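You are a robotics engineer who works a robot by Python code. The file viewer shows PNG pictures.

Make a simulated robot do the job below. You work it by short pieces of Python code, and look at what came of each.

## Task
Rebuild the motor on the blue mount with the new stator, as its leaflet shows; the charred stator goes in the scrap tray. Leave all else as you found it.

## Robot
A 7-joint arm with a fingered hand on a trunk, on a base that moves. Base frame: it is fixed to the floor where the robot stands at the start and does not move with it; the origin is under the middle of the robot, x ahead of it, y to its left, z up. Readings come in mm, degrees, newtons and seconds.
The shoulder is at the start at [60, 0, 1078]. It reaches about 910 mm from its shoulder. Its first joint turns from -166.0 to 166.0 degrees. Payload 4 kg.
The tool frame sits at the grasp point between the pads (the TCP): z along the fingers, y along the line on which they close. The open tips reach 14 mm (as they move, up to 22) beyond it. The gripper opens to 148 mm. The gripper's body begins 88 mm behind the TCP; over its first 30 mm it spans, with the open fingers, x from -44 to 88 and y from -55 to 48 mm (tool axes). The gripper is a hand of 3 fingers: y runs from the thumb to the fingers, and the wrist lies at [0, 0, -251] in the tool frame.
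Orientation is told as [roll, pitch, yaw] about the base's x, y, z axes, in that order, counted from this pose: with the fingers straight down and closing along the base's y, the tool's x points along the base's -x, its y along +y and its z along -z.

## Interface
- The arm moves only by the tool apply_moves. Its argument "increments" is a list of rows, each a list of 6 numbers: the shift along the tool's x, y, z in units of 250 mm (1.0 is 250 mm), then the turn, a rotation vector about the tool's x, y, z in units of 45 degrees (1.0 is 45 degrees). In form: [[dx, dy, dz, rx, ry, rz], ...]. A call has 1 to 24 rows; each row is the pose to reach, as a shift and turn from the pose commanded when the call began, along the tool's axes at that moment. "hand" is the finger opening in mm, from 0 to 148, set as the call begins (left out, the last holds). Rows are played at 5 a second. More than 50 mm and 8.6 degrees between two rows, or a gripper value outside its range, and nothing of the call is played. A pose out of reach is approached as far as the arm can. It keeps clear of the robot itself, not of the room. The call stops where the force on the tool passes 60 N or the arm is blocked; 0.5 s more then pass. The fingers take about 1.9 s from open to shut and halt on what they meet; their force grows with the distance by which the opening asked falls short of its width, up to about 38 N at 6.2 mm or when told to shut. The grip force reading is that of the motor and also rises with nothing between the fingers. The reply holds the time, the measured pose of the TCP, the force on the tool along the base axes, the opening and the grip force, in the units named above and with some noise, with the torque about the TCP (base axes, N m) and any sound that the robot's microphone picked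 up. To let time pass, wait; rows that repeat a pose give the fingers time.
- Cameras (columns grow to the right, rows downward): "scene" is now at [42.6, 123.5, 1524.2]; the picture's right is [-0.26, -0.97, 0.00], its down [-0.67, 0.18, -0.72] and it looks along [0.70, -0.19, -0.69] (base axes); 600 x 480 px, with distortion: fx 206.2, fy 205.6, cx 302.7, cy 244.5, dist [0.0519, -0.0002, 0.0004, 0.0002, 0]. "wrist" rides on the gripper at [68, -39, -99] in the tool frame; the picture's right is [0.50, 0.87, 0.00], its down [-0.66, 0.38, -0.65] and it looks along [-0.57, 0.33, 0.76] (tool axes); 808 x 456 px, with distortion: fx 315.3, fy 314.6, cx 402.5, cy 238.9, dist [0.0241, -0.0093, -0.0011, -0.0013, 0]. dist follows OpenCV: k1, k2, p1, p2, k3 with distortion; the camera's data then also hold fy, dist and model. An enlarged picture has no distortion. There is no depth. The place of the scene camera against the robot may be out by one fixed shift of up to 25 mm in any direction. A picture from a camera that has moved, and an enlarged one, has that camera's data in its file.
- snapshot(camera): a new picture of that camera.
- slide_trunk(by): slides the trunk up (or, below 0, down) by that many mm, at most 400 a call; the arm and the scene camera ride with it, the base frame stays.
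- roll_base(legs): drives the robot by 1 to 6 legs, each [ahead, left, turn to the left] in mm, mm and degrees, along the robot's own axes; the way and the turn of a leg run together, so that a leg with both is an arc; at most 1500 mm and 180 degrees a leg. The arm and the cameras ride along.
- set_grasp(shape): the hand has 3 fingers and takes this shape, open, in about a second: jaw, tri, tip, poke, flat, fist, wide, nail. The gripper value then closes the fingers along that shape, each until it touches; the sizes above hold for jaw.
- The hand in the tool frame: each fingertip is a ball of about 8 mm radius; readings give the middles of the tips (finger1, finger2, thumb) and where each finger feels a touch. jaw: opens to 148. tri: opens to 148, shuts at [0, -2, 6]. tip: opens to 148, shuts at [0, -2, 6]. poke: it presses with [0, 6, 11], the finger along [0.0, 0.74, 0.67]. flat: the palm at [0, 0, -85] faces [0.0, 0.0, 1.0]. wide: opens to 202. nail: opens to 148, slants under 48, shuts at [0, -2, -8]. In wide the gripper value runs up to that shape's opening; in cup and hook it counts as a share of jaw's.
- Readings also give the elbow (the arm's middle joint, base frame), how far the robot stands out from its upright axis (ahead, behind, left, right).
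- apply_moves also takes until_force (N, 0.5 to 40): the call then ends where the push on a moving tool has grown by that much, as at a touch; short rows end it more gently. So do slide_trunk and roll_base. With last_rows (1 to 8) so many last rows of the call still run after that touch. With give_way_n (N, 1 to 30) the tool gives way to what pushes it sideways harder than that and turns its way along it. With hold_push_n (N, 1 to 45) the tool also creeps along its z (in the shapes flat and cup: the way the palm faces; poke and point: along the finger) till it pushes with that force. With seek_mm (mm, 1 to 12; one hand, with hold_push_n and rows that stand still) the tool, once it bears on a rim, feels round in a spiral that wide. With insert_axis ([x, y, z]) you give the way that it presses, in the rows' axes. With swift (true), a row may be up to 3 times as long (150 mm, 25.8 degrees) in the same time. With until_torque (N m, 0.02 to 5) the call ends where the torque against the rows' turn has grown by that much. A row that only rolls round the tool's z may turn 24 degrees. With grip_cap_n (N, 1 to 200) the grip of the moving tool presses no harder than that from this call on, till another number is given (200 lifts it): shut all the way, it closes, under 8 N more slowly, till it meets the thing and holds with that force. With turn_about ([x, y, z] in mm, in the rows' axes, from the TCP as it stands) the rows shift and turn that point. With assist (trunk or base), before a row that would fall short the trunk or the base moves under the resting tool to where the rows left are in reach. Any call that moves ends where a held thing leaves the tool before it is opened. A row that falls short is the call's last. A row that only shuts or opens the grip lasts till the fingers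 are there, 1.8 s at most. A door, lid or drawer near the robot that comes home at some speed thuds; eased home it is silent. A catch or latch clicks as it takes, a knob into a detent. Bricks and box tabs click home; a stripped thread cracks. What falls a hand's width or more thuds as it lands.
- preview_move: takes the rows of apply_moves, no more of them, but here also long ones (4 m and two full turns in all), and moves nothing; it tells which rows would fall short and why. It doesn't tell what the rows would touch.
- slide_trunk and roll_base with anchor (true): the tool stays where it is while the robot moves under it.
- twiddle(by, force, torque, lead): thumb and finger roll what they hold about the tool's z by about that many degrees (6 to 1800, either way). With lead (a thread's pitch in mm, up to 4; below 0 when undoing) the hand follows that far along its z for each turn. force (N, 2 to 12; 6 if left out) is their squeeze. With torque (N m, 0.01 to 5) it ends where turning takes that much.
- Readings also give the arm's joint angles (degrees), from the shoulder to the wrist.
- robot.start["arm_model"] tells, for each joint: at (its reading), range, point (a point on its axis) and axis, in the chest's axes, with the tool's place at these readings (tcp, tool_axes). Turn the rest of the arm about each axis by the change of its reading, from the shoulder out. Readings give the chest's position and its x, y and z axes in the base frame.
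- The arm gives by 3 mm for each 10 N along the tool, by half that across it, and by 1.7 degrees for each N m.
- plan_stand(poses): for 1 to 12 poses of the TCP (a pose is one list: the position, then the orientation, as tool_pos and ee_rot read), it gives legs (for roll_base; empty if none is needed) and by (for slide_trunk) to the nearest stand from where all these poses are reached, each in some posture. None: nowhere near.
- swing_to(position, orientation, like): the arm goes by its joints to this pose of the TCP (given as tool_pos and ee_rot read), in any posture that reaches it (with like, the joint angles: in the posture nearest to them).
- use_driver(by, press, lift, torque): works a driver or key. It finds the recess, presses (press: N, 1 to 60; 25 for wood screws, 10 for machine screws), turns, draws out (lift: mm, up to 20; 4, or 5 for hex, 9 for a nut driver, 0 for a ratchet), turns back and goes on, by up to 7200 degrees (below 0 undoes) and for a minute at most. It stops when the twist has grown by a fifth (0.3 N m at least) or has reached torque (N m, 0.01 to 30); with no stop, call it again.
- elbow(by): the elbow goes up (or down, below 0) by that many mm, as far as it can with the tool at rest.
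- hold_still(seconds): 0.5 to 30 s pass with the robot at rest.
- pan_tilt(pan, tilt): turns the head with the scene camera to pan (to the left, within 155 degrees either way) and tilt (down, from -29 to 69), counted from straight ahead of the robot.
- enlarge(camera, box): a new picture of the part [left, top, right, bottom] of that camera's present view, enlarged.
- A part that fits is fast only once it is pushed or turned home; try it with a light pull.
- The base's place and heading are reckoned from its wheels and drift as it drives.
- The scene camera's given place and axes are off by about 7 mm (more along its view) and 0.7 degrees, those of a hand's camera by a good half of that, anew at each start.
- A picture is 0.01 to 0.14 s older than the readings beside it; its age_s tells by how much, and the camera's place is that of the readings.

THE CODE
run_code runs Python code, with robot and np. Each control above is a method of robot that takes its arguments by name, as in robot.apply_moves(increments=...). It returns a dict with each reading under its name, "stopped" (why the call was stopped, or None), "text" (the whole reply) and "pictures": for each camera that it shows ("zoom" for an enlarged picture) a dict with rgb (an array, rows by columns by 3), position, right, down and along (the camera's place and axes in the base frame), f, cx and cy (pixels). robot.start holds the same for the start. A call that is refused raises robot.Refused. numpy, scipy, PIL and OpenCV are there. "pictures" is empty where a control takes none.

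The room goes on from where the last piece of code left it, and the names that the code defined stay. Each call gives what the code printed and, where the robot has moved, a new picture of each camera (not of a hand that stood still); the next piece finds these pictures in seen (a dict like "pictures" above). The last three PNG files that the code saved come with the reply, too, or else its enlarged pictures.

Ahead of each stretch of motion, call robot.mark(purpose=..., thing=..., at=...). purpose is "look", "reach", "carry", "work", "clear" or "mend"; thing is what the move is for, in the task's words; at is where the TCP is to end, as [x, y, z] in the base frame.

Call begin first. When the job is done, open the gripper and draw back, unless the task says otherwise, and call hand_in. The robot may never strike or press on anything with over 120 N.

Request:
begin()

```text
The code runs in /workdir/runs/start0.
clock: 0.0
tool_pos: [266.3, -213.1, 1135.2]
ee_rot: [0.0, 0.0, 0.1]
contact_force: [-0.8, -0.4, 0.0]
moment: [0.0, -0.01, 0.03]
finger_gap: 147.9
gripper_force: 0.1
shape: jaw
fingertips: [[70.2, 41.0, 5.2], [-70.8, 41.2, 6.6], [-0.1, -82.5, 6.2]]
joint angles: [4.5, -13.6, -34.2, 112.4, -7.7, 79.0, -126.4]
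elbow: [8.2, -16.1, 1413.8]
trunk travel left (down, up): [-513.0, 77.0]
robot x, y, heading: [-0.1, -1.0, -0.2]
stands out: [350.0, 285.0, 320.0, 304.0]
chest position: [0.6, -0.2, 1077.7]
chest axes: [[1.0, 0.0, 0.0], [0.0, 1.0, 0.0], [0.0, 0.0, 1.0]]
head pan, tilt: [-15.0, 43.8]
at 0 s; pictures: scene, wrist
```

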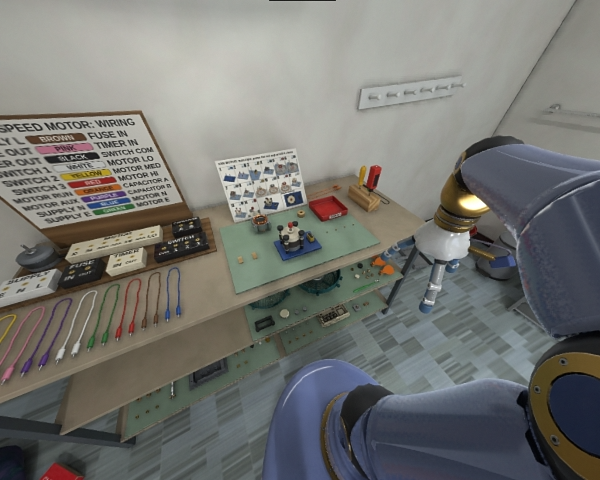

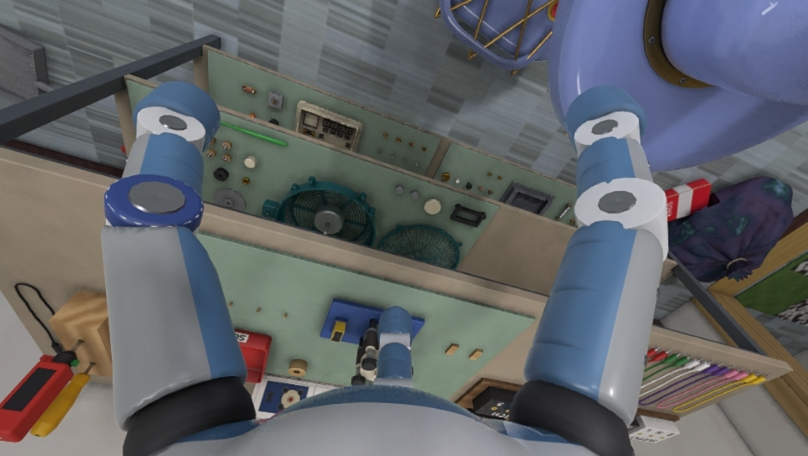

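```python
from PIL import Image
import cv2
print(robot.start.keys())
print(robot.start['arm_model'])
def sv(p,name):
    Image.fromarray(p['rgb']).save(name)
r=robot.enlarge(camera='scene',box=[210,140,310,220]); sv(r['pictures']['zoom'],'a.png'); print({k:v for k,v in r['pictures']['zoom'].items() if k!='rgb'}, r['pictures']['zoom']['rgb'].shape)
r=robot.enlarge(camera='scene',box=[230,195,330,275]); sv(r['pictures']['zoom'],'b.png')
r=robot.enlarge(camera='scene',box=[300,155,400,235]); sv(r['pictures']['zoom'],'c.png')
```

```text
dict_keys(['stopped', 'text', 'clock', 'tool_pos', 'ee_rot', 'contact_force', 'moment', 'finger_gap', 'gripper_force', 'shape', 'fingertips', 'joint angles', 'elbow', 'trunk travel left (down, up)', 'robot x, y, heading', 'stands out', 'chest position', 'chest axes', 'head pan, tilt', 'pictures', 'arm_model'])
{'at': [4.45, -13.61, -34.19, 112.42, -7.74, 78.99, -126.4], 'range': [[-164.0, 164.0], [-84.0, 118.0], [-147.0, 147.0], [2.0, 147.0], [-164.0, 164.0], [-115.0, 115.0], [-172.0, 172.0]], 'point': [[60.0, 0.0, -161.7], [60.0, 0.0, 0.2], [36.4, 1.8, 98.3], [8.8, -16.6, 334.5], [93.2, -85.0, 350.2], [266.9, -213.1, 308.2], [266.9, -213.1, 238.2]], 'axis': [[0.0, 0.0, -1.0], [0.0776, 0.997, 0.0], [-0.2345, 0.0182, 0.9719], [0.6087, 0.7823, 0.1322], [0.7901, -0.5825, -0.1909], [0.5934, 0.8049, 0.0], [0.0001, 0.0, -1.0]], 'slides': [False, False, False, False, False, False, False], 'tcp': [266.9, -213.1, 57.5], 'tool_axes': [[-1.0, -0.0001, -0.0001], [-0.0001, 1.0, 0.0], [0.0001, 0.0, -1.0]]}
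{'position': array([  42.6,  123.5, 1524.2]), 'right': array([-0.2584, -0.966 ,  0.    ]), 'down': array([-0.6684,  0.1788, -0.722 ]), 'along': array([ 0.6975, -0.1866, -0.6919]), 'f': 1246.8, 'cx': 555.1, 'cy': 625.8, 'age_s': 0.104} (479, 600, 3)
at 0 s; pictures: a.png, b.png, c.png
```

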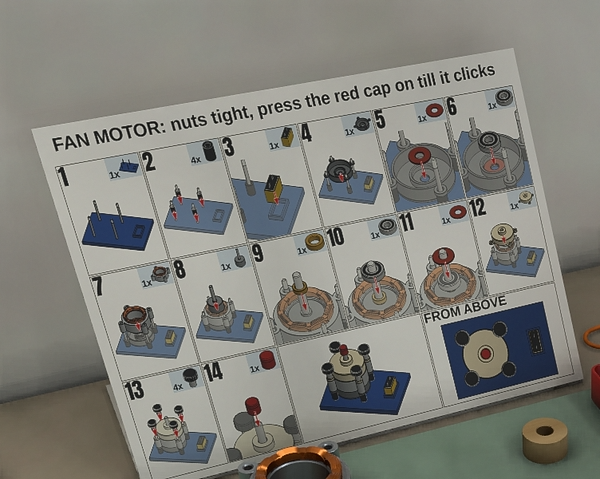

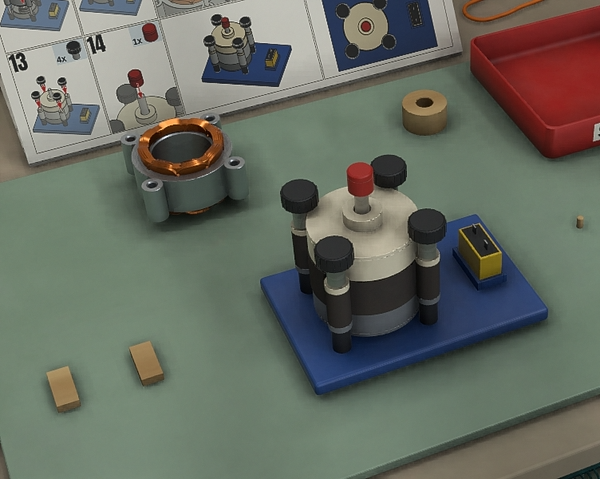

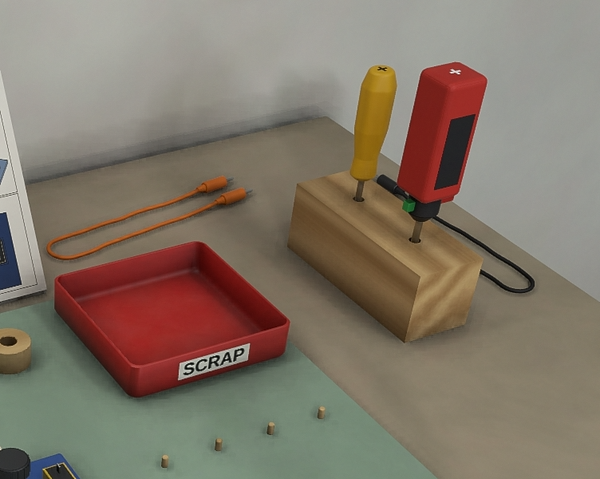

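```python
r=robot.enlarge(camera='scene',box=[210,140,310,220]); im=r['pictures']['zoom']['rgb']
src=np.float32([[32,128],[513,48],[582,380],[150,505]])
H=cv2.getPerspectiveTransform(src,np.float32([[0,0],[1600,0],[1600,1130],[0,1130]]))
Image.fromarray(cv2.warpPerspective(im,H,(1600,1130),flags=cv2.INTER_CUBIC)).save('a.png')
r=robot.enlarge(camera='scene',box=[210,140,430,316]); sv(r['pictures']['zoom'],'b.png')
r=robot.enlarge(camera='scene',box=[265,210,325,258]); sv(r['pictures']['zoom'],'c.png')
```

```text
at 0 s; pictures: a.png, b.png, c.png
```

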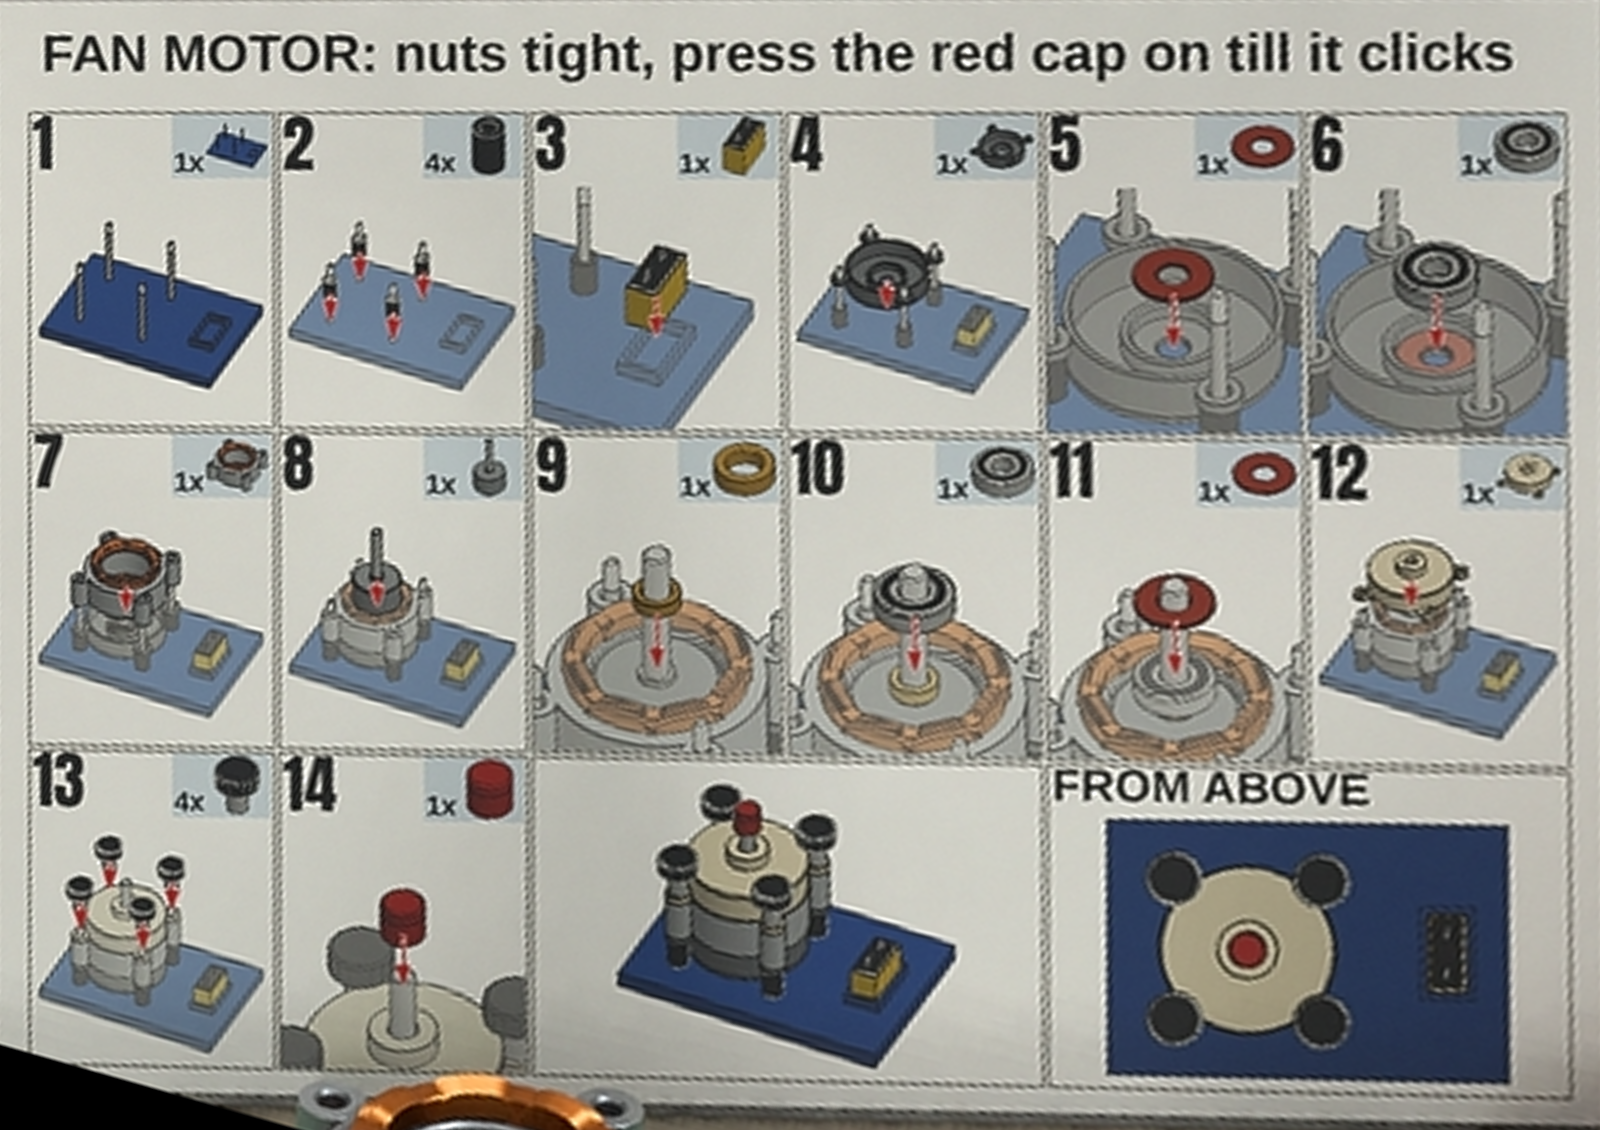

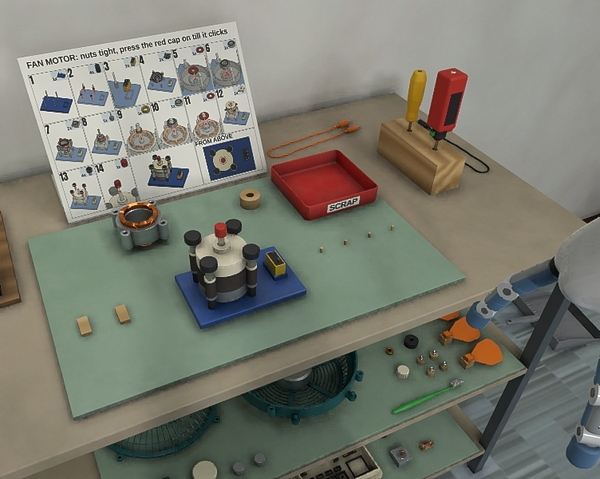

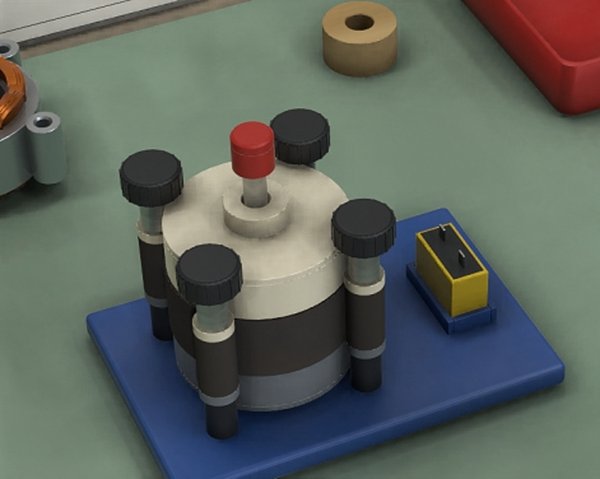

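```python
from scipy.spatial.transform import Rotation as Rot
from scipy.optimize import least_squares
import pickle, time
np.set_printoptions(precision=2,suppress=True,linewidth=160)
print({k:v for k,v in robot.start['pictures']['wrist'].items() if k!='rgb'})
print({k:v for k,v in robot.start['pictures']['scene'].items() if k!='rgb'})
def ray(p,u,v):
    if 'dist' in p and p['dist'] is not None:
        K=np.array([[p['f'],0,p['cx']],[0,p.get('fy',p['f']),p['cy']],[0,0,1.]])
        x,y=cv2.undistortPoints(np.array([[[u,v]]],float),K,np.array(p['dist'],float))[0,0]
    else:
        x=(u-p['cx'])/p['f']; y=(v-p['cy'])/p['f']
    d=np.array(p['along'])+x*np.array(p['right'])+y*np.array(p['down'])
    return np.array(p['position'],float),d/np.linalg.norm(d)
def onz(p,u,v,z):
    o,d=ray(p,u,v); return o+d*(z-o[2])/d[2]
def tri(rays):
    A=np.zeros((3,3));b=np.zeros(3)
    for o,d in rays:
        M=np.eye(3)-np.outer(d,d);A+=M;b+=M@o
    X=np.linalg.solve(A,b)
    return X,[float(np.linalg.norm(np.cross(X-o,d))) for o,d in rays]
def proj(p,X):
    X=np.atleast_2d(X)-np.array(p['position']); c=np.stack([X@p['right'],X@p['down'],X@p['along']],1)
    if 'dist' in p and p['dist'] is not None:
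        K=np.array([[p['f'],0,p['cx']],[0,p.get('fy',p['f']),p['cy']],[0,0,1.]])
        return cv2.projectPoints(c,np.zeros(3),np.zeros(3),K,np.array(p['dist'],float))[0][:,0]
    return np.stack([c[:,0]/c[:,2]*p['f']+p['cx'],c[:,1]/c[:,2]*p['f']+p['cy']],1)
def zoom(cam,box,name=None):
    r=robot.enlarge(camera=cam,box=[float(b) for b in box]); p=r['pictures']['zoom']
    if name: sv(p,name)
    return p
S1=zoom('scene',[230,195,330,275]); S2=zoom('scene',[300,155,400,235]); S3=zoom('scene',[210,140,430,316])
W1=zoom('wrist',[300,280,500,393],'a.png'); W2=zoom('wrist',[200,280,400,393],'b.png')
print(W1['rgb'].shape, robot.enlarge(camera='wrist',box=[200,280,400,393]).keys())
```

```text
{'position': array([ 197.3, -251.1, 1233.1]), 'right': array([-0.5 ,  0.87, -0.  ]), 'down': array([0.65, 0.38, 0.65]), 'along': array([ 0.57,  0.33, -0.76]), 'f': 315.3, 'cx': 402.5, 'cy': 238.9, 'fy': 314.6, 'dist': array([ 0.02, -0.01, -0.  , -0.  ,  0.  ]), 'model': 'radial', 'age_s': 0.121}
{'position': array([  42.6,  123.5, 1524.2]), 'right': array([-0.26, -0.97,  0.  ]), 'down': array([-0.67,  0.18, -0.72]), 'along': array([ 0.7 , -0.19, -0.69]), 'f': 206.2, 'cx': 302.7, 'cy': 244.5, 'fy': 205.6, 'dist': array([ 0.05, -0.  ,  0.  ,  0.  ,  0.  ]), 'model': 'radial', 'age_s': 0.104}
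(455, 808, 3) dict_keys(['stopped', 'text', '4.03 times; it has an f, cx and cy of its own', 'pictures'])
at 0 s; pictures: a.png, b.png
```

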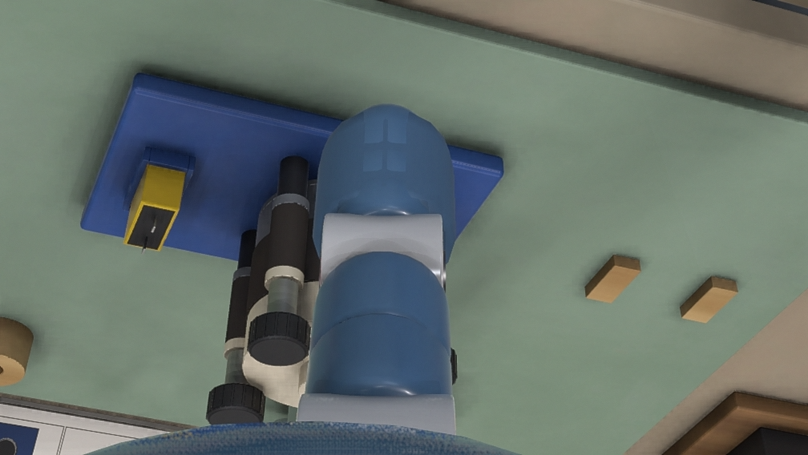

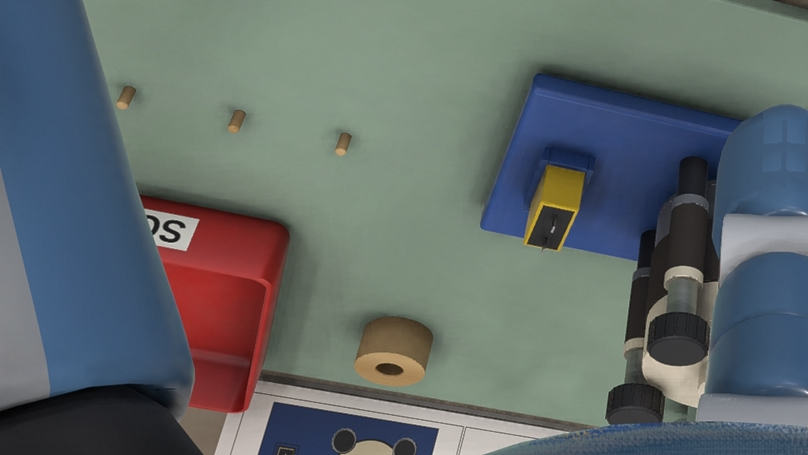

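```python
pairs={'ring':((S1,424,102),(W2,390,369)),
'peg1':((S1,580,218),(W2,342,151)),
'peg2':((S2,218,440),(W2,234,128)),
'peg3':((S2,271,425),(W2,122,105)),
'mountFR':((S1,548,312),(W1,135,88)),
'mountFL':((S1,319,388),(W1,502,171)),
'nutFR':((S1,427,221),(W1,279,349)),
'blk1':((S1,146,359),(W1,613,283)),
'blk2':((S1,63,385),(W1,709,303)),
'trayFL':((S2,134,369),(W2,272,280)),
}
for k,(a,b) in pairs.items():
    print(k,tri([ray(*a),ray(*b)]))
```

```text
ring (array([ 938.97, -106.3 ,  879.13]), [0.6206007106788383, 0.6206007106787617])
peg1 (array([ 757.82, -190.78,  870.61]), [1.3684373128688578, 1.3684373128685814])
peg2 (array([ 767.08, -240.45,  870.12]), [1.8763504814751961, 1.8763504814754002])
peg3 (array([ 772.35, -289.58,  871.86]), [1.7412894829413708, 1.7412894829414804])
mountFR (array([ 659.08, -129.72,  874.25]), [0.21995090171933127, 0.2199509017191477])
mountFL (array([633.26,  50.51, 870.2 ]), [1.2625917623664025, 1.2625917623662453])
nutFR (array([677.95, -40.89, 966.31]), [0.8971121634744921, 0.8971121634744695])
blk1 (array([701.53, 167.28, 862.15]), [1.170481860939944, 1.1704818609400456])
blk2 (array([692.71, 227.78, 860.97]), [1.5645736120638032, 1.5645736120635059])
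trayFL (array([ 848.53, -193.51,  894.  ]), [1.4534427092322857, 1.4534427092320288])
at 0 s; pictures: none, as the robot has not moved
```

```python
z0=858
for k,(u,v,z) in {'matFL':(74,416,z0),'matFR':(466,277,z0),'matBL':(27,238,z0),'edge1':(0,481,z0-3),'edge2':(440,318,z0-3),'tableBR':(395,92,z0-3),'leafBL':(68,221,z0),'leafBR':(267,180,z0),'trayBL':(271,166,894),'trayBR':(334,150,894),'trayFR':(377,186,894),'trayFL':(309,206,894),'drvblock':(433,196,z0),'drvblock2':(378,151,z0)}.items():
    print(k,onz(S3,u,v,z))
for k,(u,v,z) in {'nFL':(334,250,966),'nFR':(427,221,966),'nBL':(299,190,966),'nBR':(388,166,966),'cap':(360,169,990),'stator':(182,143,905),'earF':(151,185,895),'earR':(236,162,895),'earL':(130,138,895),'earB':(210,118,895)}.items():
    print(k,onz(S1,u,v,z))
W0=robot.start['pictures']['wrist']; S0=robot.start['pictures']['scene']
W3=zoom('wrist',[100,20,500,245],'a.png'); S4=zoom('scene',[200,220,440,412],'b.png')
```

```text
matFL [524.84 250.18 858.  ]
matFR [ 635.62 -412.57  858.  ]
matBL [941.63 320.87 858.  ]
edge1 [453.92 343.77 855.  ]
edge2 [ 562.63 -324.48  855.  ]
tableBR [1328.74 -605.46  855.  ]
leafBL [975.   245.76 858.  ]
leafBR [1011.66 -162.99  858.  ]
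trayBL [1006.68 -169.55  894.  ]
trayBR [1032.52 -317.28  894.  ]
trayFR [ 883.19 -350.53  894.  ]
trayFL [ 854.88 -199.87  894.  ]
drvblock [ 868.67 -472.83  858.  ]
drvblock2 [1059.37 -436.75  858.  ]
nFL [666.49  27.36 966.  ]
nFR [679.58 -41.49 966.  ]
nBL [736.56  38.58 966.  ]
nBR [747.28 -29.66 966.  ]
cap [718.73  -3.32 990.  ]
stator [898.9  112.16 905.  ]
earF [862.3  142.89 895.  ]
earR [874.81  71.65 895.  ]
earL [931.25 153.89 895.  ]
earB [942.6   84.34 895.  ]
at 0 s; pictures: a.png, b.png
```

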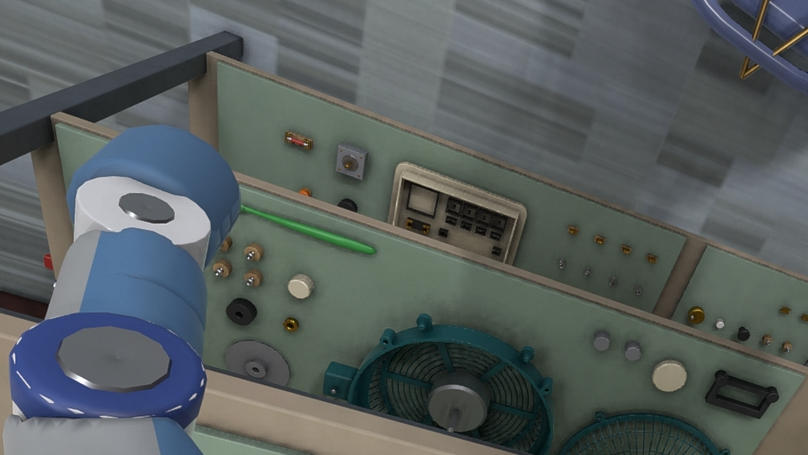

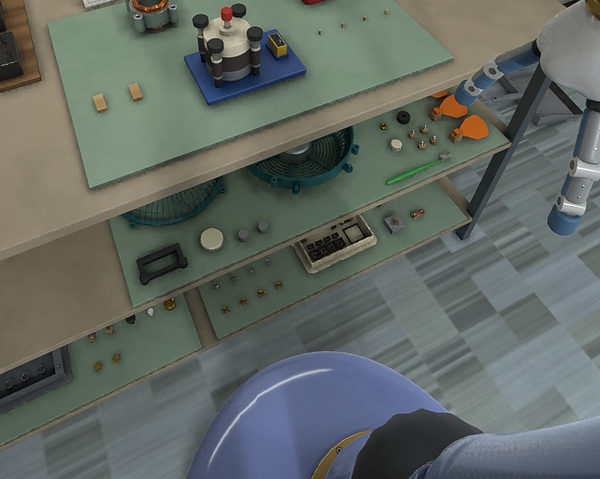

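```python
for k,(a,b) in {'low corner':((S4,471,218),(W3,209,53)),'mid corner':((S4,509,143),(W3,54,114)),'lowmat':((S4,218,339),(W3,685,237)),'leg':((S4,463,239),(W3,236,36))}.items():
    print(k,tri([ray(*a),ray(*b)]))
poses=[[707,-2,1060,0,0,0],[707,-2,900,0,0,0],[903,113,880,0,0,0],[903,113,1000,0,0,0],[939,-106,1020,0,0,0],[939,-106,940,0,0,0],[940,-260,900,0,0,0],[940,-260,1000,0,0,0],[780,-340,890,0,0,0],[697,197,880,0,0,0]]
r=robot.plan_stand(poses=poses); print(r['text'])
```

```text
low corner (array([ 625.49, -646.61,  200.43]), [2.5894230956401283, 2.5894230956401936])
mid corner (array([ 631.33, -651.56,  523.69]), [1.7215064042372803, 1.721506404237222])
lowmat (array([528.62,  99.15, 130.42]), [8.170023117155855, 8.170023117155726])
leg (array([ 634.32, -666.88,   61.51]), [5.9181497355000925, 5.918149735500113])
legs: None
by: None
at 0 s; pictures: scene, wrist
```

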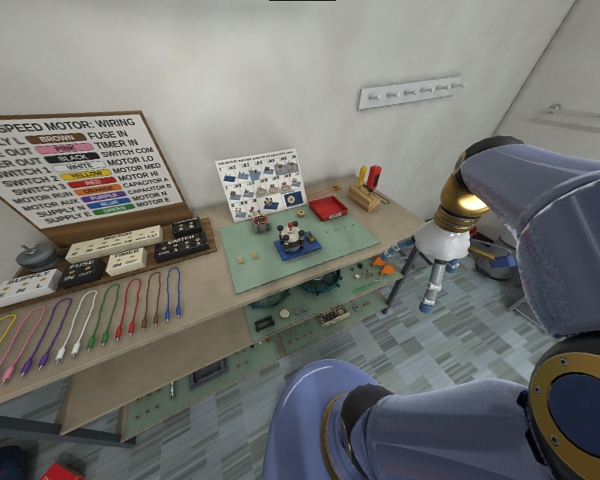

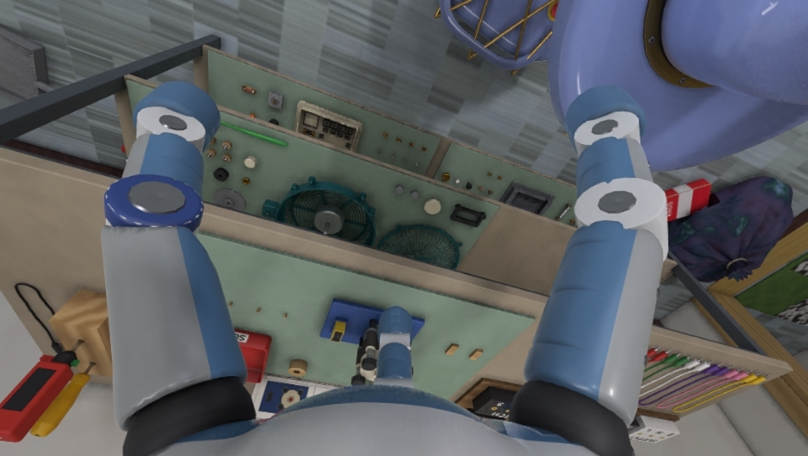

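```python
for ps in [[[707,-2,1060,0,0,0],[707,-2,900,0,0,0]],[[903,113,880,0,0,0],[903,113,1000,0,0,0]],[[939,-106,1020,0,0,0],[939,-106,940,0,0,0]],[[939,-106,940,0,0,0]],[[940,-260,900,0,0,0]],[[900,-250,900,0,0,0]],[[850,-100,900,0,0,0]],[[880,-100,900,0,0,0]],[[910,-100,900,0,0,0]],[[970,-100,900,0,0,0]]]:
    r=robot.plan_stand(poses=ps); print(ps,r['text'].replace('\n',' | '))
W4=zoom('wrist',[400,0,808,230],'a.png')
for z in (0,100,200): print(onz(W0,500,68,z),onz(W0,437,10,z),onz(W0,550,55,z))
```

```text
[[707, -2, 1060, 0, 0, 0], [707, -2, 900, 0, 0, 0]] legs: [[225.0, 0.0, 0.0]] | by: 0.0
[[903, 113, 880, 0, 0, 0], [903, 113, 1000, 0, 0, 0]] legs: None | by: None
[[939, -106, 1020, 0, 0, 0], [939, -106, 940, 0, 0, 0]] legs: None | by: None
[[939, -106, 940, 0, 0, 0]] legs: [[300.0, -300.0, 0.0]] | by: 0.0
[[940, -260, 900, 0, 0, 0]] legs: [[300.0, -300.0, 0.0]] | by: 0.0
[[900, -250, 900, 0, 0, 0]] legs: [[300.0, -300.0, 0.0]] | by: 0.0
[[850, -100, 900, 0, 0, 0]] legs: [[300.0, -300.0, 0.0]] | by: 0.0
[[880, -100, 900, 0, 0, 0]] legs: [[300.0, -300.0, 0.0]] | by: 0.0
[[910, -100, 900, 0, 0, 0]] legs: [[300.0, -300.0, 0.0]] | by: 0.0
[[970, -100, 900, 0, 0, 0]] legs: None | by: None
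[264.18 178.89   0.  ] [ 238.72 -103.77    0.  ] [149.55 299.8    0.  ]
[258.76 144.02 100.  ] [ 235.36 -115.71  100.  ] [153.42 255.12 100.  ]
[253.34 109.15 200.  ] [ 232.   -127.66  200.  ] [157.29 210.45 200.  ]
at 0 s; pictures: scene, wrist, a.png
```

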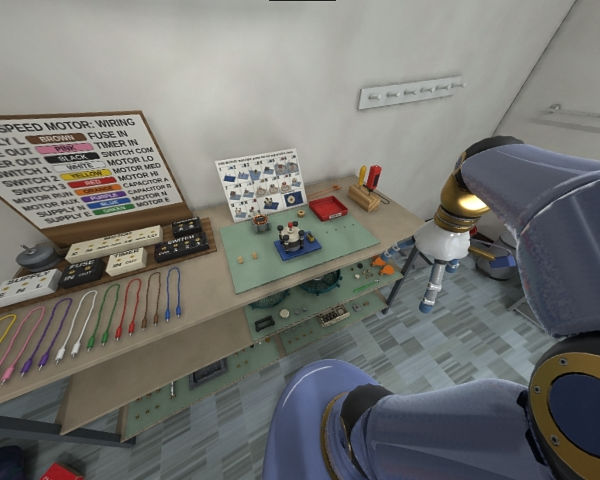

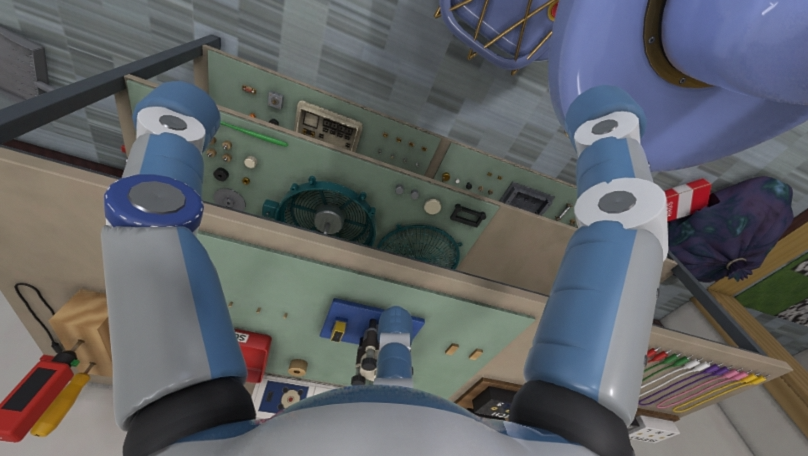

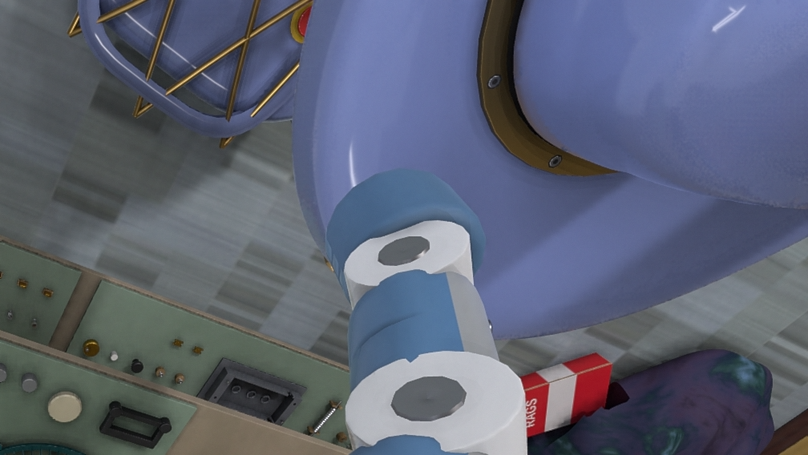

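```python
for z in (900,850,800,700):
    print(z,[onz(S0,u,v,z)[:2] for u,v in [(263,470),(270,420),(290,380),(310,362),(332,358),(360,368),(380,385)]])
    print('   ',[onz(W0,u,v,z)[:2] for u,v in [(553,10),(548,70),(558,115),(660,170),(740,153),(805,125)]])
AM=robot.start['arm_model']
Q0=np.array(AM['at']);PT=np.array(AM['point']);AX=np.array(AM['axis']);AX/=np.linalg.norm(AX,axis=1)[:,None];RNG=np.array(AM['range'])
def fk(q):
    R=np.eye(3);t=np.zeros(3);pts=[]
    for i in range(7):
        pts.append(R@PT[i]+t)
        Ri=Rot.from_rotvec(AX[i]*np.radians(q[i]-Q0[i])).as_matrix()
        t=R@(PT[i]-Ri@PT[i])+t; R=R@Ri
    return R@np.array(AM['tcp'])+t, R@np.array(AM['tool_axes']).T, pts
for q4 in (2,5,10,15,20,30,40,50):
    q=Q0.copy();q[3]=q4;p,R,pts=fk(q);print(q4,np.linalg.norm(pts[5]-PT[1]))
R0=np.diag([-1.,1,-1])
def RM(rpy): return Rot.from_euler('xyz',rpy,degrees=True).as_matrix()@R0
def RPY(R): return Rot.from_matrix(R@R0).as_euler('xyz',degrees=True)
for tgt in ([560,0,1135],[600,0,1050],[650,0,950],[680,0,950],[700,0,900],[720,0,850]):
    d=RM([0,0,0.1]).T@(np.array(tgt)-np.array(robot.start['tool_pos']))/250
    print(tgt,robot.preview_move(increments=[list(d)+[0,0,0]])['text'])
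```

```text
900 [array([ 65.11, 199.22]), array([133.35, 176.12]), array([194.84, 116.45]), array([220.58,  55.42]), array([214.57,  -5.79]), array([173.84, -68.94]), array([ 128.09, -100.15])]
    [array([ 159.4 , -125.75]), array([194.15, -94.39]), array([218.88, -53.4 ]), array([204.84,  98.28]), array([147.99, 155.07]), array([ 96.85, 180.2 ])]
850 [array([ 66.91, 205.28]), array([140.62, 180.34]), array([207.04, 115.89]), array([234.84,  49.97]), array([228.34, -16.14]), array([184.35, -84.36]), array([ 134.94, -118.06])]
    [array([ 153.71, -106.93]), array([193.67, -70.87]), array([222.11, -23.73]), array([205.97, 150.72]), array([140.59, 216.04]), array([ 81.77, 244.95])]
800 [array([ 68.72, 211.35]), array([147.89, 184.55]), array([219.23, 115.32]), array([249.1 ,  44.52]), array([242.12, -26.5 ]), array([194.87, -99.78]), array([ 141.78, -135.97])]
    [array([148.02, -88.12]), array([193.2 , -47.34]), array([225.35,   5.95]), array([207.1 , 203.16]), array([133.18, 277.01]), array([ 66.7 , 309.69])]
700 [array([ 72.32, 223.48]), array([162.43, 192.98]), array([243.63, 114.19]), array([277.61,  33.61]), array([269.67, -47.21]), array([ 215.89, -130.61]), array([ 155.48, -171.8 ])]
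    [array([136.65, -50.48]), array([192.25,  -0.3 ]), array([231.83,  65.3 ]), array([209.36, 308.05]), array([118.38, 398.94]), array([ 36.54, 439.17])]
2 661.2059453505816
5 662.588493688649
10 663.8836905372524
15 663.9156435542623
20 662.6842918435194
30 656.4434643462921
40 645.2087623645232
50 629.0657986757446
[560, 0, 1135] every row is in reach
fingertips at the last pose, as now bent (base frame): [[490.0, 41.0, 1130.0], [632.0, 41.0, 1130.0], [561.0, -82.0, 1130.0]]
[600, 0, 1050] every row is in reach
fingertips at the last pose, as now bent (base frame): [[530.0, 40.0, 1045.0], [672.0, 40.0, 1045.0], [601.0, -83.0, 1045.0]]
[650, 0, 950] every row is in reach
fingertips at the last pose, as now bent (base frame): [[580.0, 40.0, 945.0], [722.0, 40.0, 945.0], [651.0, -83.0, 945.0]]
[680, 0, 950] every row is in reach
fingertips at the last pose, as now bent (base frame): [[610.0, 40.0, 945.0], [752.0, 40.0, 945.0], [681.0, -83.0, 945.0]]
[700, 0, 900] every row is in reach
fingertips at the last pose, as now bent (base frame): [[630.0, 40.0, 895.0], [772.0, 40.0, 895.0], [701.0, -83.0, 895.0]]
[720, 0, 850] every row is in reach
fingertips at the last pose, as now bent (base frame): [[650.0, 40.0, 845.0], [792.0, 40.0, 845.0], [721.0, -83.0, 845.0]]
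at 0 s; pictures: scene, wrist
```

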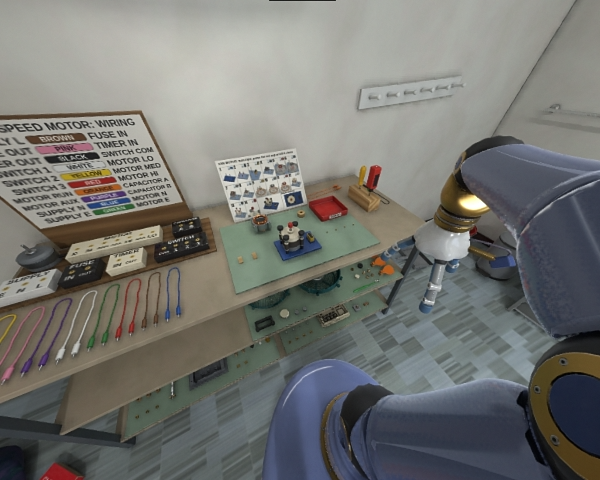

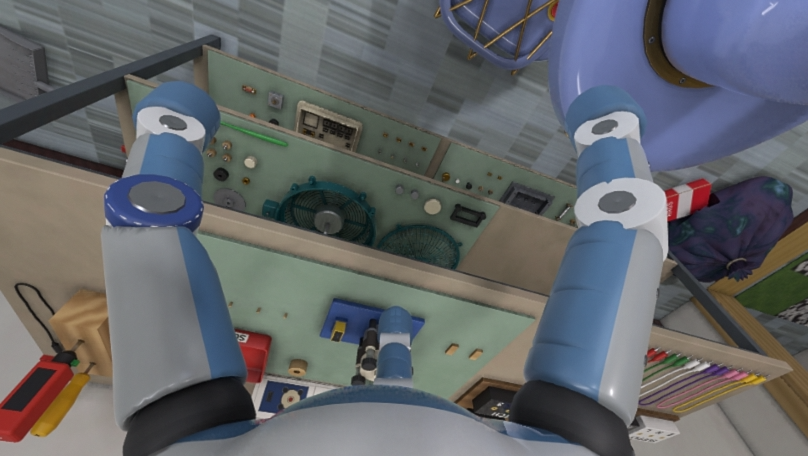

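```python
for i in range(5):
    r=robot.snapshot(camera='wrist'); p=r['pictures']['wrist']; print(list(r.keys()),p['position'],[round(float(a),4) for a in p['along']])
print(r['text'])
S5=zoom('scene',[370,220,490,316],'a.png')
tp=np.array(robot.start['tool_pos']);R=RM(robot.start['ee_rot'])
for f in robot.start['fingertips']: print(proj(S5,tp+R@np.array(f)))
for f in robot.start['fingertips']: print(proj(W0,tp+R@np.array(f)))
print(repr(W0['dist'].tolist()),W0['right'].tolist(),W0['down'].tolist())
```

```text
['stopped', 'text', 'taken', 'pictures'] [ 197.3 -251.1 1233.1] [0.5664, 0.3254, -0.7571]
['stopped', 'text', 'taken', 'pictures'] [ 197.3 -251.1 1233.1] [0.5664, 0.3254, -0.7571]
['stopped', 'text', 'taken', 'pictures'] [ 197.3 -251.1 1233.1] [0.5664, 0.3254, -0.7571]
['stopped', 'text', 'taken', 'pictures'] [ 197.3 -251.1 1233.1] [0.5664, 0.3254, -0.7571]
['stopped', 'text', 'taken', 'pictures'] [ 197.3 -251.1 1233.1] [0.5664, 0.3254, -0.7571]
taken
[[266.75 430.18]]
[[ 86.41 192.37]]
[[388.58 246.35]]
[[616.06 120.78]]
[[400.77 330.21]]
[[176.94 116.75]]
[0.0241, -0.0093, -0.0011, -0.0013, 0.0] [-0.5002, 0.8659, -0.0021] [0.6549, 0.3799, 0.6533]
at 0 s; pictures: a.png
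```

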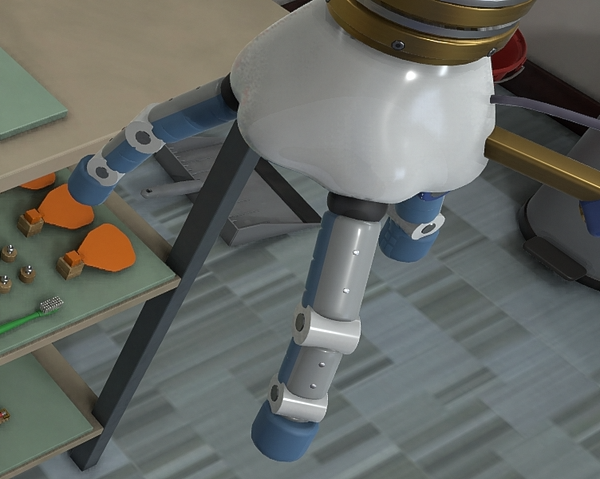

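```python
LOG=[]
class St: pass
st=St(); st.p=np.array(robot.start['tool_pos'],float); st.R=RM([0,0,0.0]); st.last=robot.start
def brief(r):
    return 't=%.1f pos=%s rot=%s F=%s M=%s gap=%s gf=%s stop=%s'%(r['clock'],r['tool_pos'],r['ee_rot'],r['contact_force'],r['moment'],r['finger_gap'],r['gripper_force'],r['stopped'])
KNOWN=('clock','tool_pos','ee_rot','contact_force','moment','finger_gap','gripper_force','shape','fingertips','joint angles','elbow','trunk travel','robot x','stands out','chest','head pan')
def show(r):
    print(brief(r))
    ex=[l for l in r['text'].split('\n') if l and not l.startswith(KNOWN)]
    if ex: print('   >',' | '.join(ex))
def rec(r,sync=False,quiet=False):
    st.last=r; LOG.append({k:v for k,v in r.items() if k!='pictures'})
    if sync or r['stopped']:
        st.p=np.array(r['tool_pos'],float); st.R=RM(r['ee_rot'])
    if not quiet: show(r)
    return r
def rows_for(poses):
    return [list(map(float,st.R.T@(np.array(p)-st.p)/250))+list(map(float,np.degrees(Rot.from_matrix(st.R.T@R).as_rotvec())/45)) for p,R in poses]
def play(poses,sync=False,quiet=False,**kw):
    r=robot.apply_moves(increments=rows_for(poses),**kw)
    st.p=np.array(poses[-1][0],float); st.R=poses[-1][1]
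    return rec(r,sync,quiet)
def plan(way,R=None,v=42.,w=7.5,acc=16.,blend=30.,vend=None,rspan=(0,1)):
    # flowing path from the commanded pose through way points; v in mm per row
    P=[st.p]+[np.array(x,float) for x in way]; R=st.R if R is None else R
    D=[P[0]]
    for i in range(1,len(P)-1):
        a=P[i]-P[i-1];b=P[i+1]-P[i];la=np.linalg.norm(a);lb=np.linalg.norm(b)
        if la<1e-6 or lb<1e-6: continue
        c=min(blend,la*.5,lb*.5);A=P[i]-a/la*c;B=P[i]+b/lb*c
        for t in np.linspace(0,1,12): D.append((1-t)**2*A+2*t*(1-t)*P[i]+t*t*B)
    D.append(P[-1]);D=np.array(D);s=np.r_[0,np.cumsum(np.linalg.norm(np.diff(D,axis=0),axis=1))];L=s[-1]
    rv=Rot.from_matrix(st.R.T@R).as_rotvec();ang=np.degrees(np.linalg.norm(rv))/(rspan[1]-rspan[0])
    Le=max(L,ang*v/w,1e-6)
    vv=min(v,np.sqrt(Le*acc));T=Le/vv+vv/acc;n=max(1,int(np.ceil(T)));ta=vv/acc
    out=[]
    for k in range(1,n+1):
        t=T*k/n
        x=.5*acc*t*t if t<ta else (Le-.5*acc*(T-t)**2 if t>T-ta else .5*acc*ta*ta+vv*(t-ta))
        f=min(1,x/Le);g=np.clip((f-rspan[0])/(rspan[1]-rspan[0]),0,1)
        out.append((np.array([np.interp(f*L,s,D[:,j]) for j in range(3)]),st.R@Rot.from_rotvec(rv*g).as_matrix()))
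    return out
def go(way,R=None,hand=None,v=42.,acc=16.,blend=30.,rspan=(0,1),w=7.5,**kw):
    if np.ndim(way)==1: way=[way]
    ps=plan(way,R,v=v,acc=acc,blend=blend,rspan=rspan,w=w)
    if hand is not None: kw['hand']=hand
    while ps:
        r=play(ps[:24],**kw); ps=ps[24:]
        if r['stopped']: break
    return r
def mark(p,t,at): robot.mark(purpose=p,thing=t,at=[round(float(a),1) for a in at])
mark('reach','red cap',[690,0,1110])
r=rec(robot.slide_trunk(by=60)); st.p=st.p+[0,0,60]
r=go([465,50,1120],RM([0,0,0]))
print(r['text']); print({k:v for k,v in r['pictures']['wrist'].items() if k!='rgb'} if r['pictures'] else None)
```

```text
t=1.3 pos=[267.2, -212.7, 1196.4] rot=[0.0, 0.0, 0.1] F=[0.0, 0.4, 0.1] M=[-0.02, -0.01, -0.01] gap=147.9 gf=0.2 stop=None
t=4.0 pos=[464.8, 51.5, 1119.7] rot=[0.0, 0.0, 0.1] F=[-1.1, 0.7, 0.2] M=[0.04, 0.02, 0.01] gap=147.9 gf=0.2 stop=None
   > joints allow a turn about the tool's z of: [260.0, -90.0]
clock: 4.0
tool_pos: [464.8, 51.5, 1119.7]
ee_rot: [0.0, 0.0, 0.1]
contact_force: [-1.1, 0.7, 0.2]
moment: [0.04, 0.02, 0.01]
finger_gap: 147.9
gripper_force: 0.2
shape: jaw
fingertips: [[70.2, 41.0, 5.2], [-70.8, 41.2, 6.6], [-0.1, -82.5, 6.2]]
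joint angles: [-14.0, 10.3, -7.7, 102.6, 1.4, 67.2, -84.1]
elbow: [154.2, 21.6, 1463.3]
joints allow a turn about the tool's z of: [260.0, -90.0]
trunk travel left (down, up): [-573.0, 17.0]
robot x, y, heading: [-0.1, -1.0, -0.2]
stands out: [547.0, 285.0, 320.0, 261.0]
chest position: [0.9, -0.1, 1137.8]
chest axes: [[1.0, 0.0, 0.0001], [0.0, 1.0, 0.0], [-0.0001, 0.0, 1.0]]
head pan, tilt: [-15.0, 43.8]
None
at 4 s; pictures: scene, wrist
```

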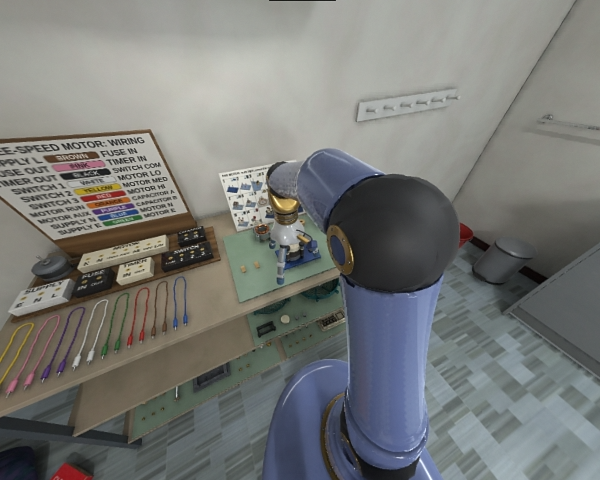

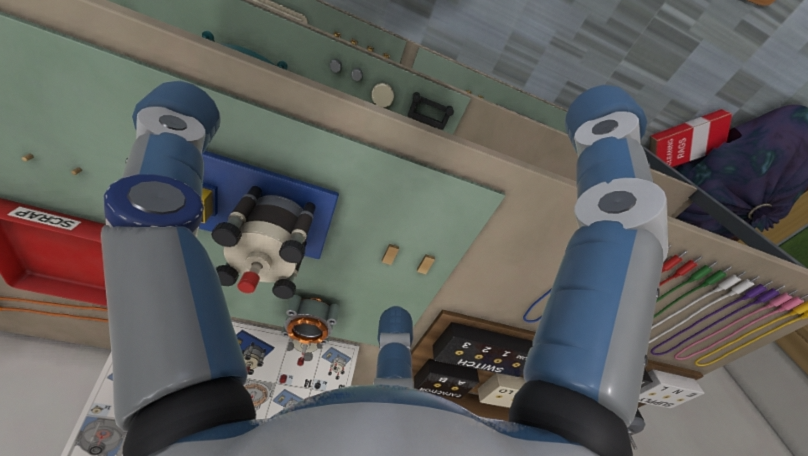

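```python
print({k:v for k,v in seen['wrist'].items() if k!='rgb'}); Wb=seen['wrist']
B1=zoom('wrist',[160,170,400,305],'a.png'); B2=zoom('wrist',[245,280,380,356],'b.png'); B3=zoom('wrist',[300,20,560,290],'c.png')
```

```text
{'position': array([ 395.5,   12.6, 1219.2]), 'right': array([-0.5 ,  0.87,  0.  ]), 'down': array([0.66, 0.38, 0.65]), 'along': array([ 0.57,  0.33, -0.76]), 'f': 315.3, 'cx': 402.5, 'cy': 238.9, 'fy': 314.6, 'dist': array([ 0.02, -0.01, -0.  , -0.  ,  0.  ]), 'model': 'radial', 'age_s': 0.104}
at 4 s; pictures: a.png, b.png, c.png
```

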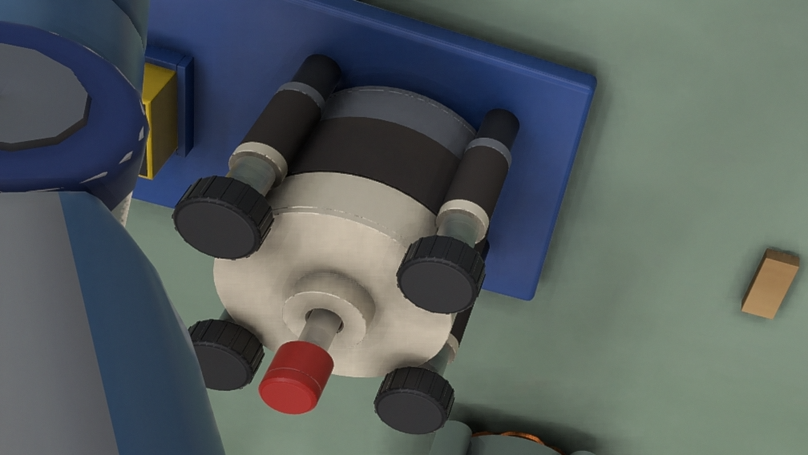

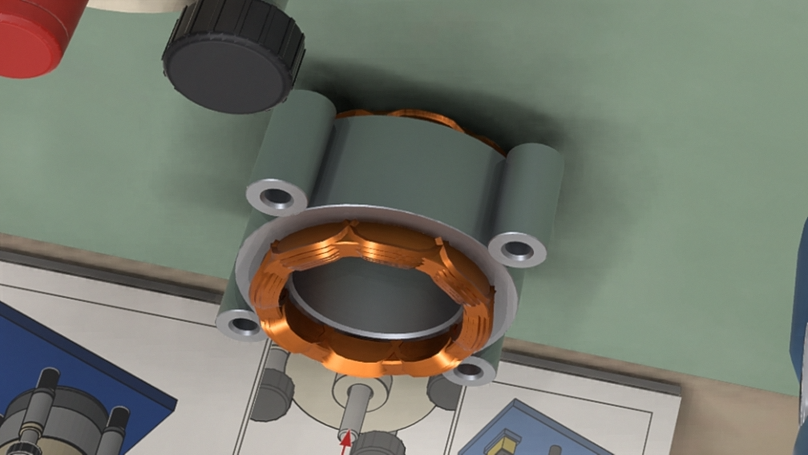

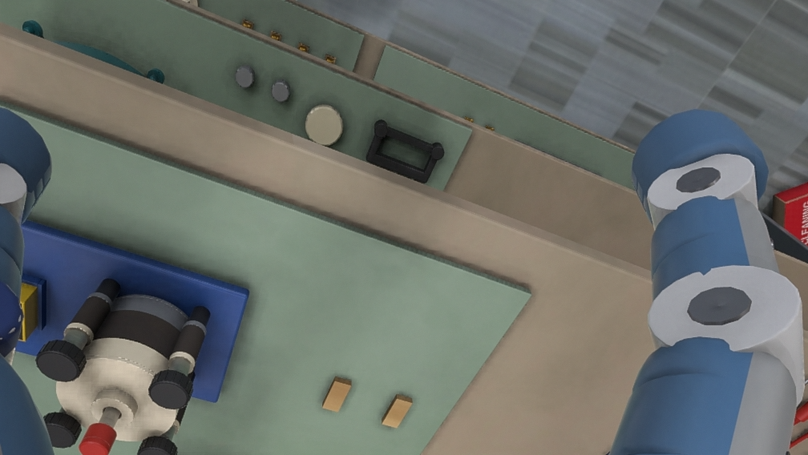

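```python
T={'nutFR':[(W1,279,349),(B1,218,226),(S1,427,221)],
'mountFL':[(W1,502,171),(B1,594,89),(S1,319,388)],
'blk1':[(W1,613,283),(B1,769,290),(S1,146,359)],
'lowmat':[(W3,685,237),(B3,364,34)],
'nFL':[(B1,438,284),(S1,334,250)],'nBL':[(B1,412,407),(S1,299,190)],'nBR':[(B1,222,362),(S1,388,166)],'cap':[(B1,290,395),(S1,360,169)],
'earF':[(B2,517,250),(S1,151,185)],'earR':[(B2,276,197),(S1,236,162)],'earL':[(B2,470,372),(S1,130,138)],'earB':[(B2,243,325),(S1,210,118)]}
for k,v in T.items():
    print(k,tri([ray(*a) for a in v[:2]]), tri([ray(*a) for a in v[1:]]) if len(v)>2 else '')
h=np.radians(9.4);Ub=np.array([np.cos(h),np.sin(h),0]);Vb=np.array([-np.sin(h),np.cos(h),0])
for z in (130,200): 
    for px in [(290,0),(450,68),(630,150)]: X=onz(B3,*px,z);print('low',z,X,X@Ub)
for px in [(190,5),(470,125),(630,185)]: X=onz(B3,*px,524);print('mid',X,X@Ub)
for px in [(0,22),(300,140),(650,270)]: X=onz(B3,*px,856);print('top',X,X@Ub)
```

```text
nutFR (array([676.63, -40.61, 965.57]), [0.5035556033124794, 0.5035556033123624]) (array([658.23, -36.5 , 983.16]), [1.2127889622529013, 1.2127889622529895])
mountFL (array([637.85,  53.57, 867.18]), [0.7745861118909279, 0.7745861118910385]) (array([631.72,  52.13, 872.31]), [1.856659484375743, 1.8566594843755309])
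blk1 (array([703.21, 167.76, 862.27]), [0.03383688324664476, 0.03383688324665273]) (array([703.35, 167.98, 860.32]), [1.1772815125377487, 1.1772815125376372])
lowmat (array([540.57, 108.06, 112.45]), [2.6099764936508367, 2.6099764936507968]) 
nFL (array([667.38,  27.15, 964.81]), [0.2985426737084494, 0.2985426737085873]) 
nBL (array([742.83,  37.99, 959.21]), [1.3872128260942, 1.3872128260943104]) 
nBR (array([747.64, -29.06, 963.31]), [2.09559757789978, 2.0955975778997606]) 
cap (array([713.79,  -1.93, 991.89]), [1.7056200411303828, 1.7056200411305642]) 
earF (array([868.61, 142.69, 891.85]), [1.3828775748612614, 1.3828775748614421]) 
earR (array([870.55,  71.82, 898.58]), [0.3090440235633257, 0.30904402356326927]) 
earL (array([933.99, 153.46, 894.62]), [1.3662195244492914, 1.366219524449571]) 
earB (array([945.74,  83.79, 893.82]), [0.9433312770298332, 0.9433312770295852]) 
low 130 [556.11 -24.94 130.  ] 544.5701591563477
low 130 [504.   269.83 130.  ] 541.3068383054963
low 130 [442.75 666.79 130.  ] 545.7072202489694
low 200 [545.79 -22.53 200.  ] 534.7807657041275
low 200 [497.03 253.3  200.  ] 531.7271698436906
low 200 [439.71 624.75 200.  ] 535.8447508910536
mid [ 556.11 -103.14  524.  ] 531.7937238781116
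mid [503.08 235.52 524.  ] 534.7940139819093
mid [457.38 465.87 524.  ] 527.3248312973107
top [ 541.85 -139.85  856.  ] 511.72819551826205
top [514.77  38.33 856.  ] 514.1182084373402
top [467.07 315.72 856.  ] 512.365177233573
at 4 s; pictures: none, as the robot has not moved
```

```python
mark('reach','red cap',[718,-22,1120])
r=rec(robot.roll_base(legs=[[255,-168,9.6]]),sync=True); print(r['text'])
r=rec(robot.set_grasp(shape='tip')); print(r['text'])
```

```text
t=6.6 pos=[715.5, -15.9, 1119.7] rot=[0.0, 0.1, 9.4] F=[-0.5, -0.1, -0.7] M=[0.03, -0.02, -0.02] gap=147.9 gf=0.1 stop=None
clock: 6.6
tool_pos: [715.5, -15.9, 1119.7]
ee_rot: [0.0, 0.1, 9.4]
contact_force: [-0.5, -0.1, -0.7]
moment: [0.03, -0.02, -0.02]
finger_gap: 147.9
gripper_force: 0.1
shape: jaw
fingertips: [[70.2, 41.0, 5.2], [-70.8, 41.2, 6.6], [-0.1, -82.5, 6.2]]
joint angles: [-14.0, 10.3, -7.7, 102.7, 1.5, 67.1, -84.1]
elbow: [414.8, -97.4, 1464.5]
trunk travel left (down, up): [-573.0, 17.0]
robot x, y, heading: [264.8, -143.3, 9.2]
stands out: [547.0, 324.0, 320.0, 296.0]
chest position: [266.7, -142.5, 1137.7]
chest axes: [[0.9864, 0.1644, 0.0001], [-0.1644, 0.9864, -0.0002], [-0.0002, 0.0002, 1.0]]
head pan, tilt: [-15.0, 43.8]
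t=7.5 pos=[715.4, -16.0, 1119.6] rot=[0.0, 0.1, 9.4] F=[-0.9, -1.4, 0.0] M=[-0.01, 0.01, 0.0] gap=147.9 gf=0.1 stop=None
clock: 7.5
tool_pos: [715.4, -16.0, 1119.6]
ee_rot: [0.0, 0.1, 9.4]
contact_force: [-0.9, -1.4, 0.0]
moment: [-0.01, 0.01, 0.0]
finger_gap: 147.9
gripper_force: 0.1
shape: tip
fingertips: [[70.2, 41.0, 5.2], [-70.8, 41.2, 6.6], [-0.1, -82.5, 6.2]]
joint angles: [-14.0, 10.3, -7.7, 102.7, 1.5, 67.1, -84.1]
elbow: [413.8, -97.7, 1465.5]
trunk travel left (down, up): [-573.0, 17.0]
robot x, y, heading: [264.5, -143.2, 9.2]
stands out: [547.0, 324.0, 320.0, 296.0]
chest position: [266.5, -142.5, 1137.7]
chest axes: [[0.9864, 0.1642, -0.0001], [-0.1642, 0.9864, -0.0001], [0.0, 0.0001, 1.0]]
head pan, tilt: [-15.0, 43.8]
at 7 s; pictures: scene, wrist
```

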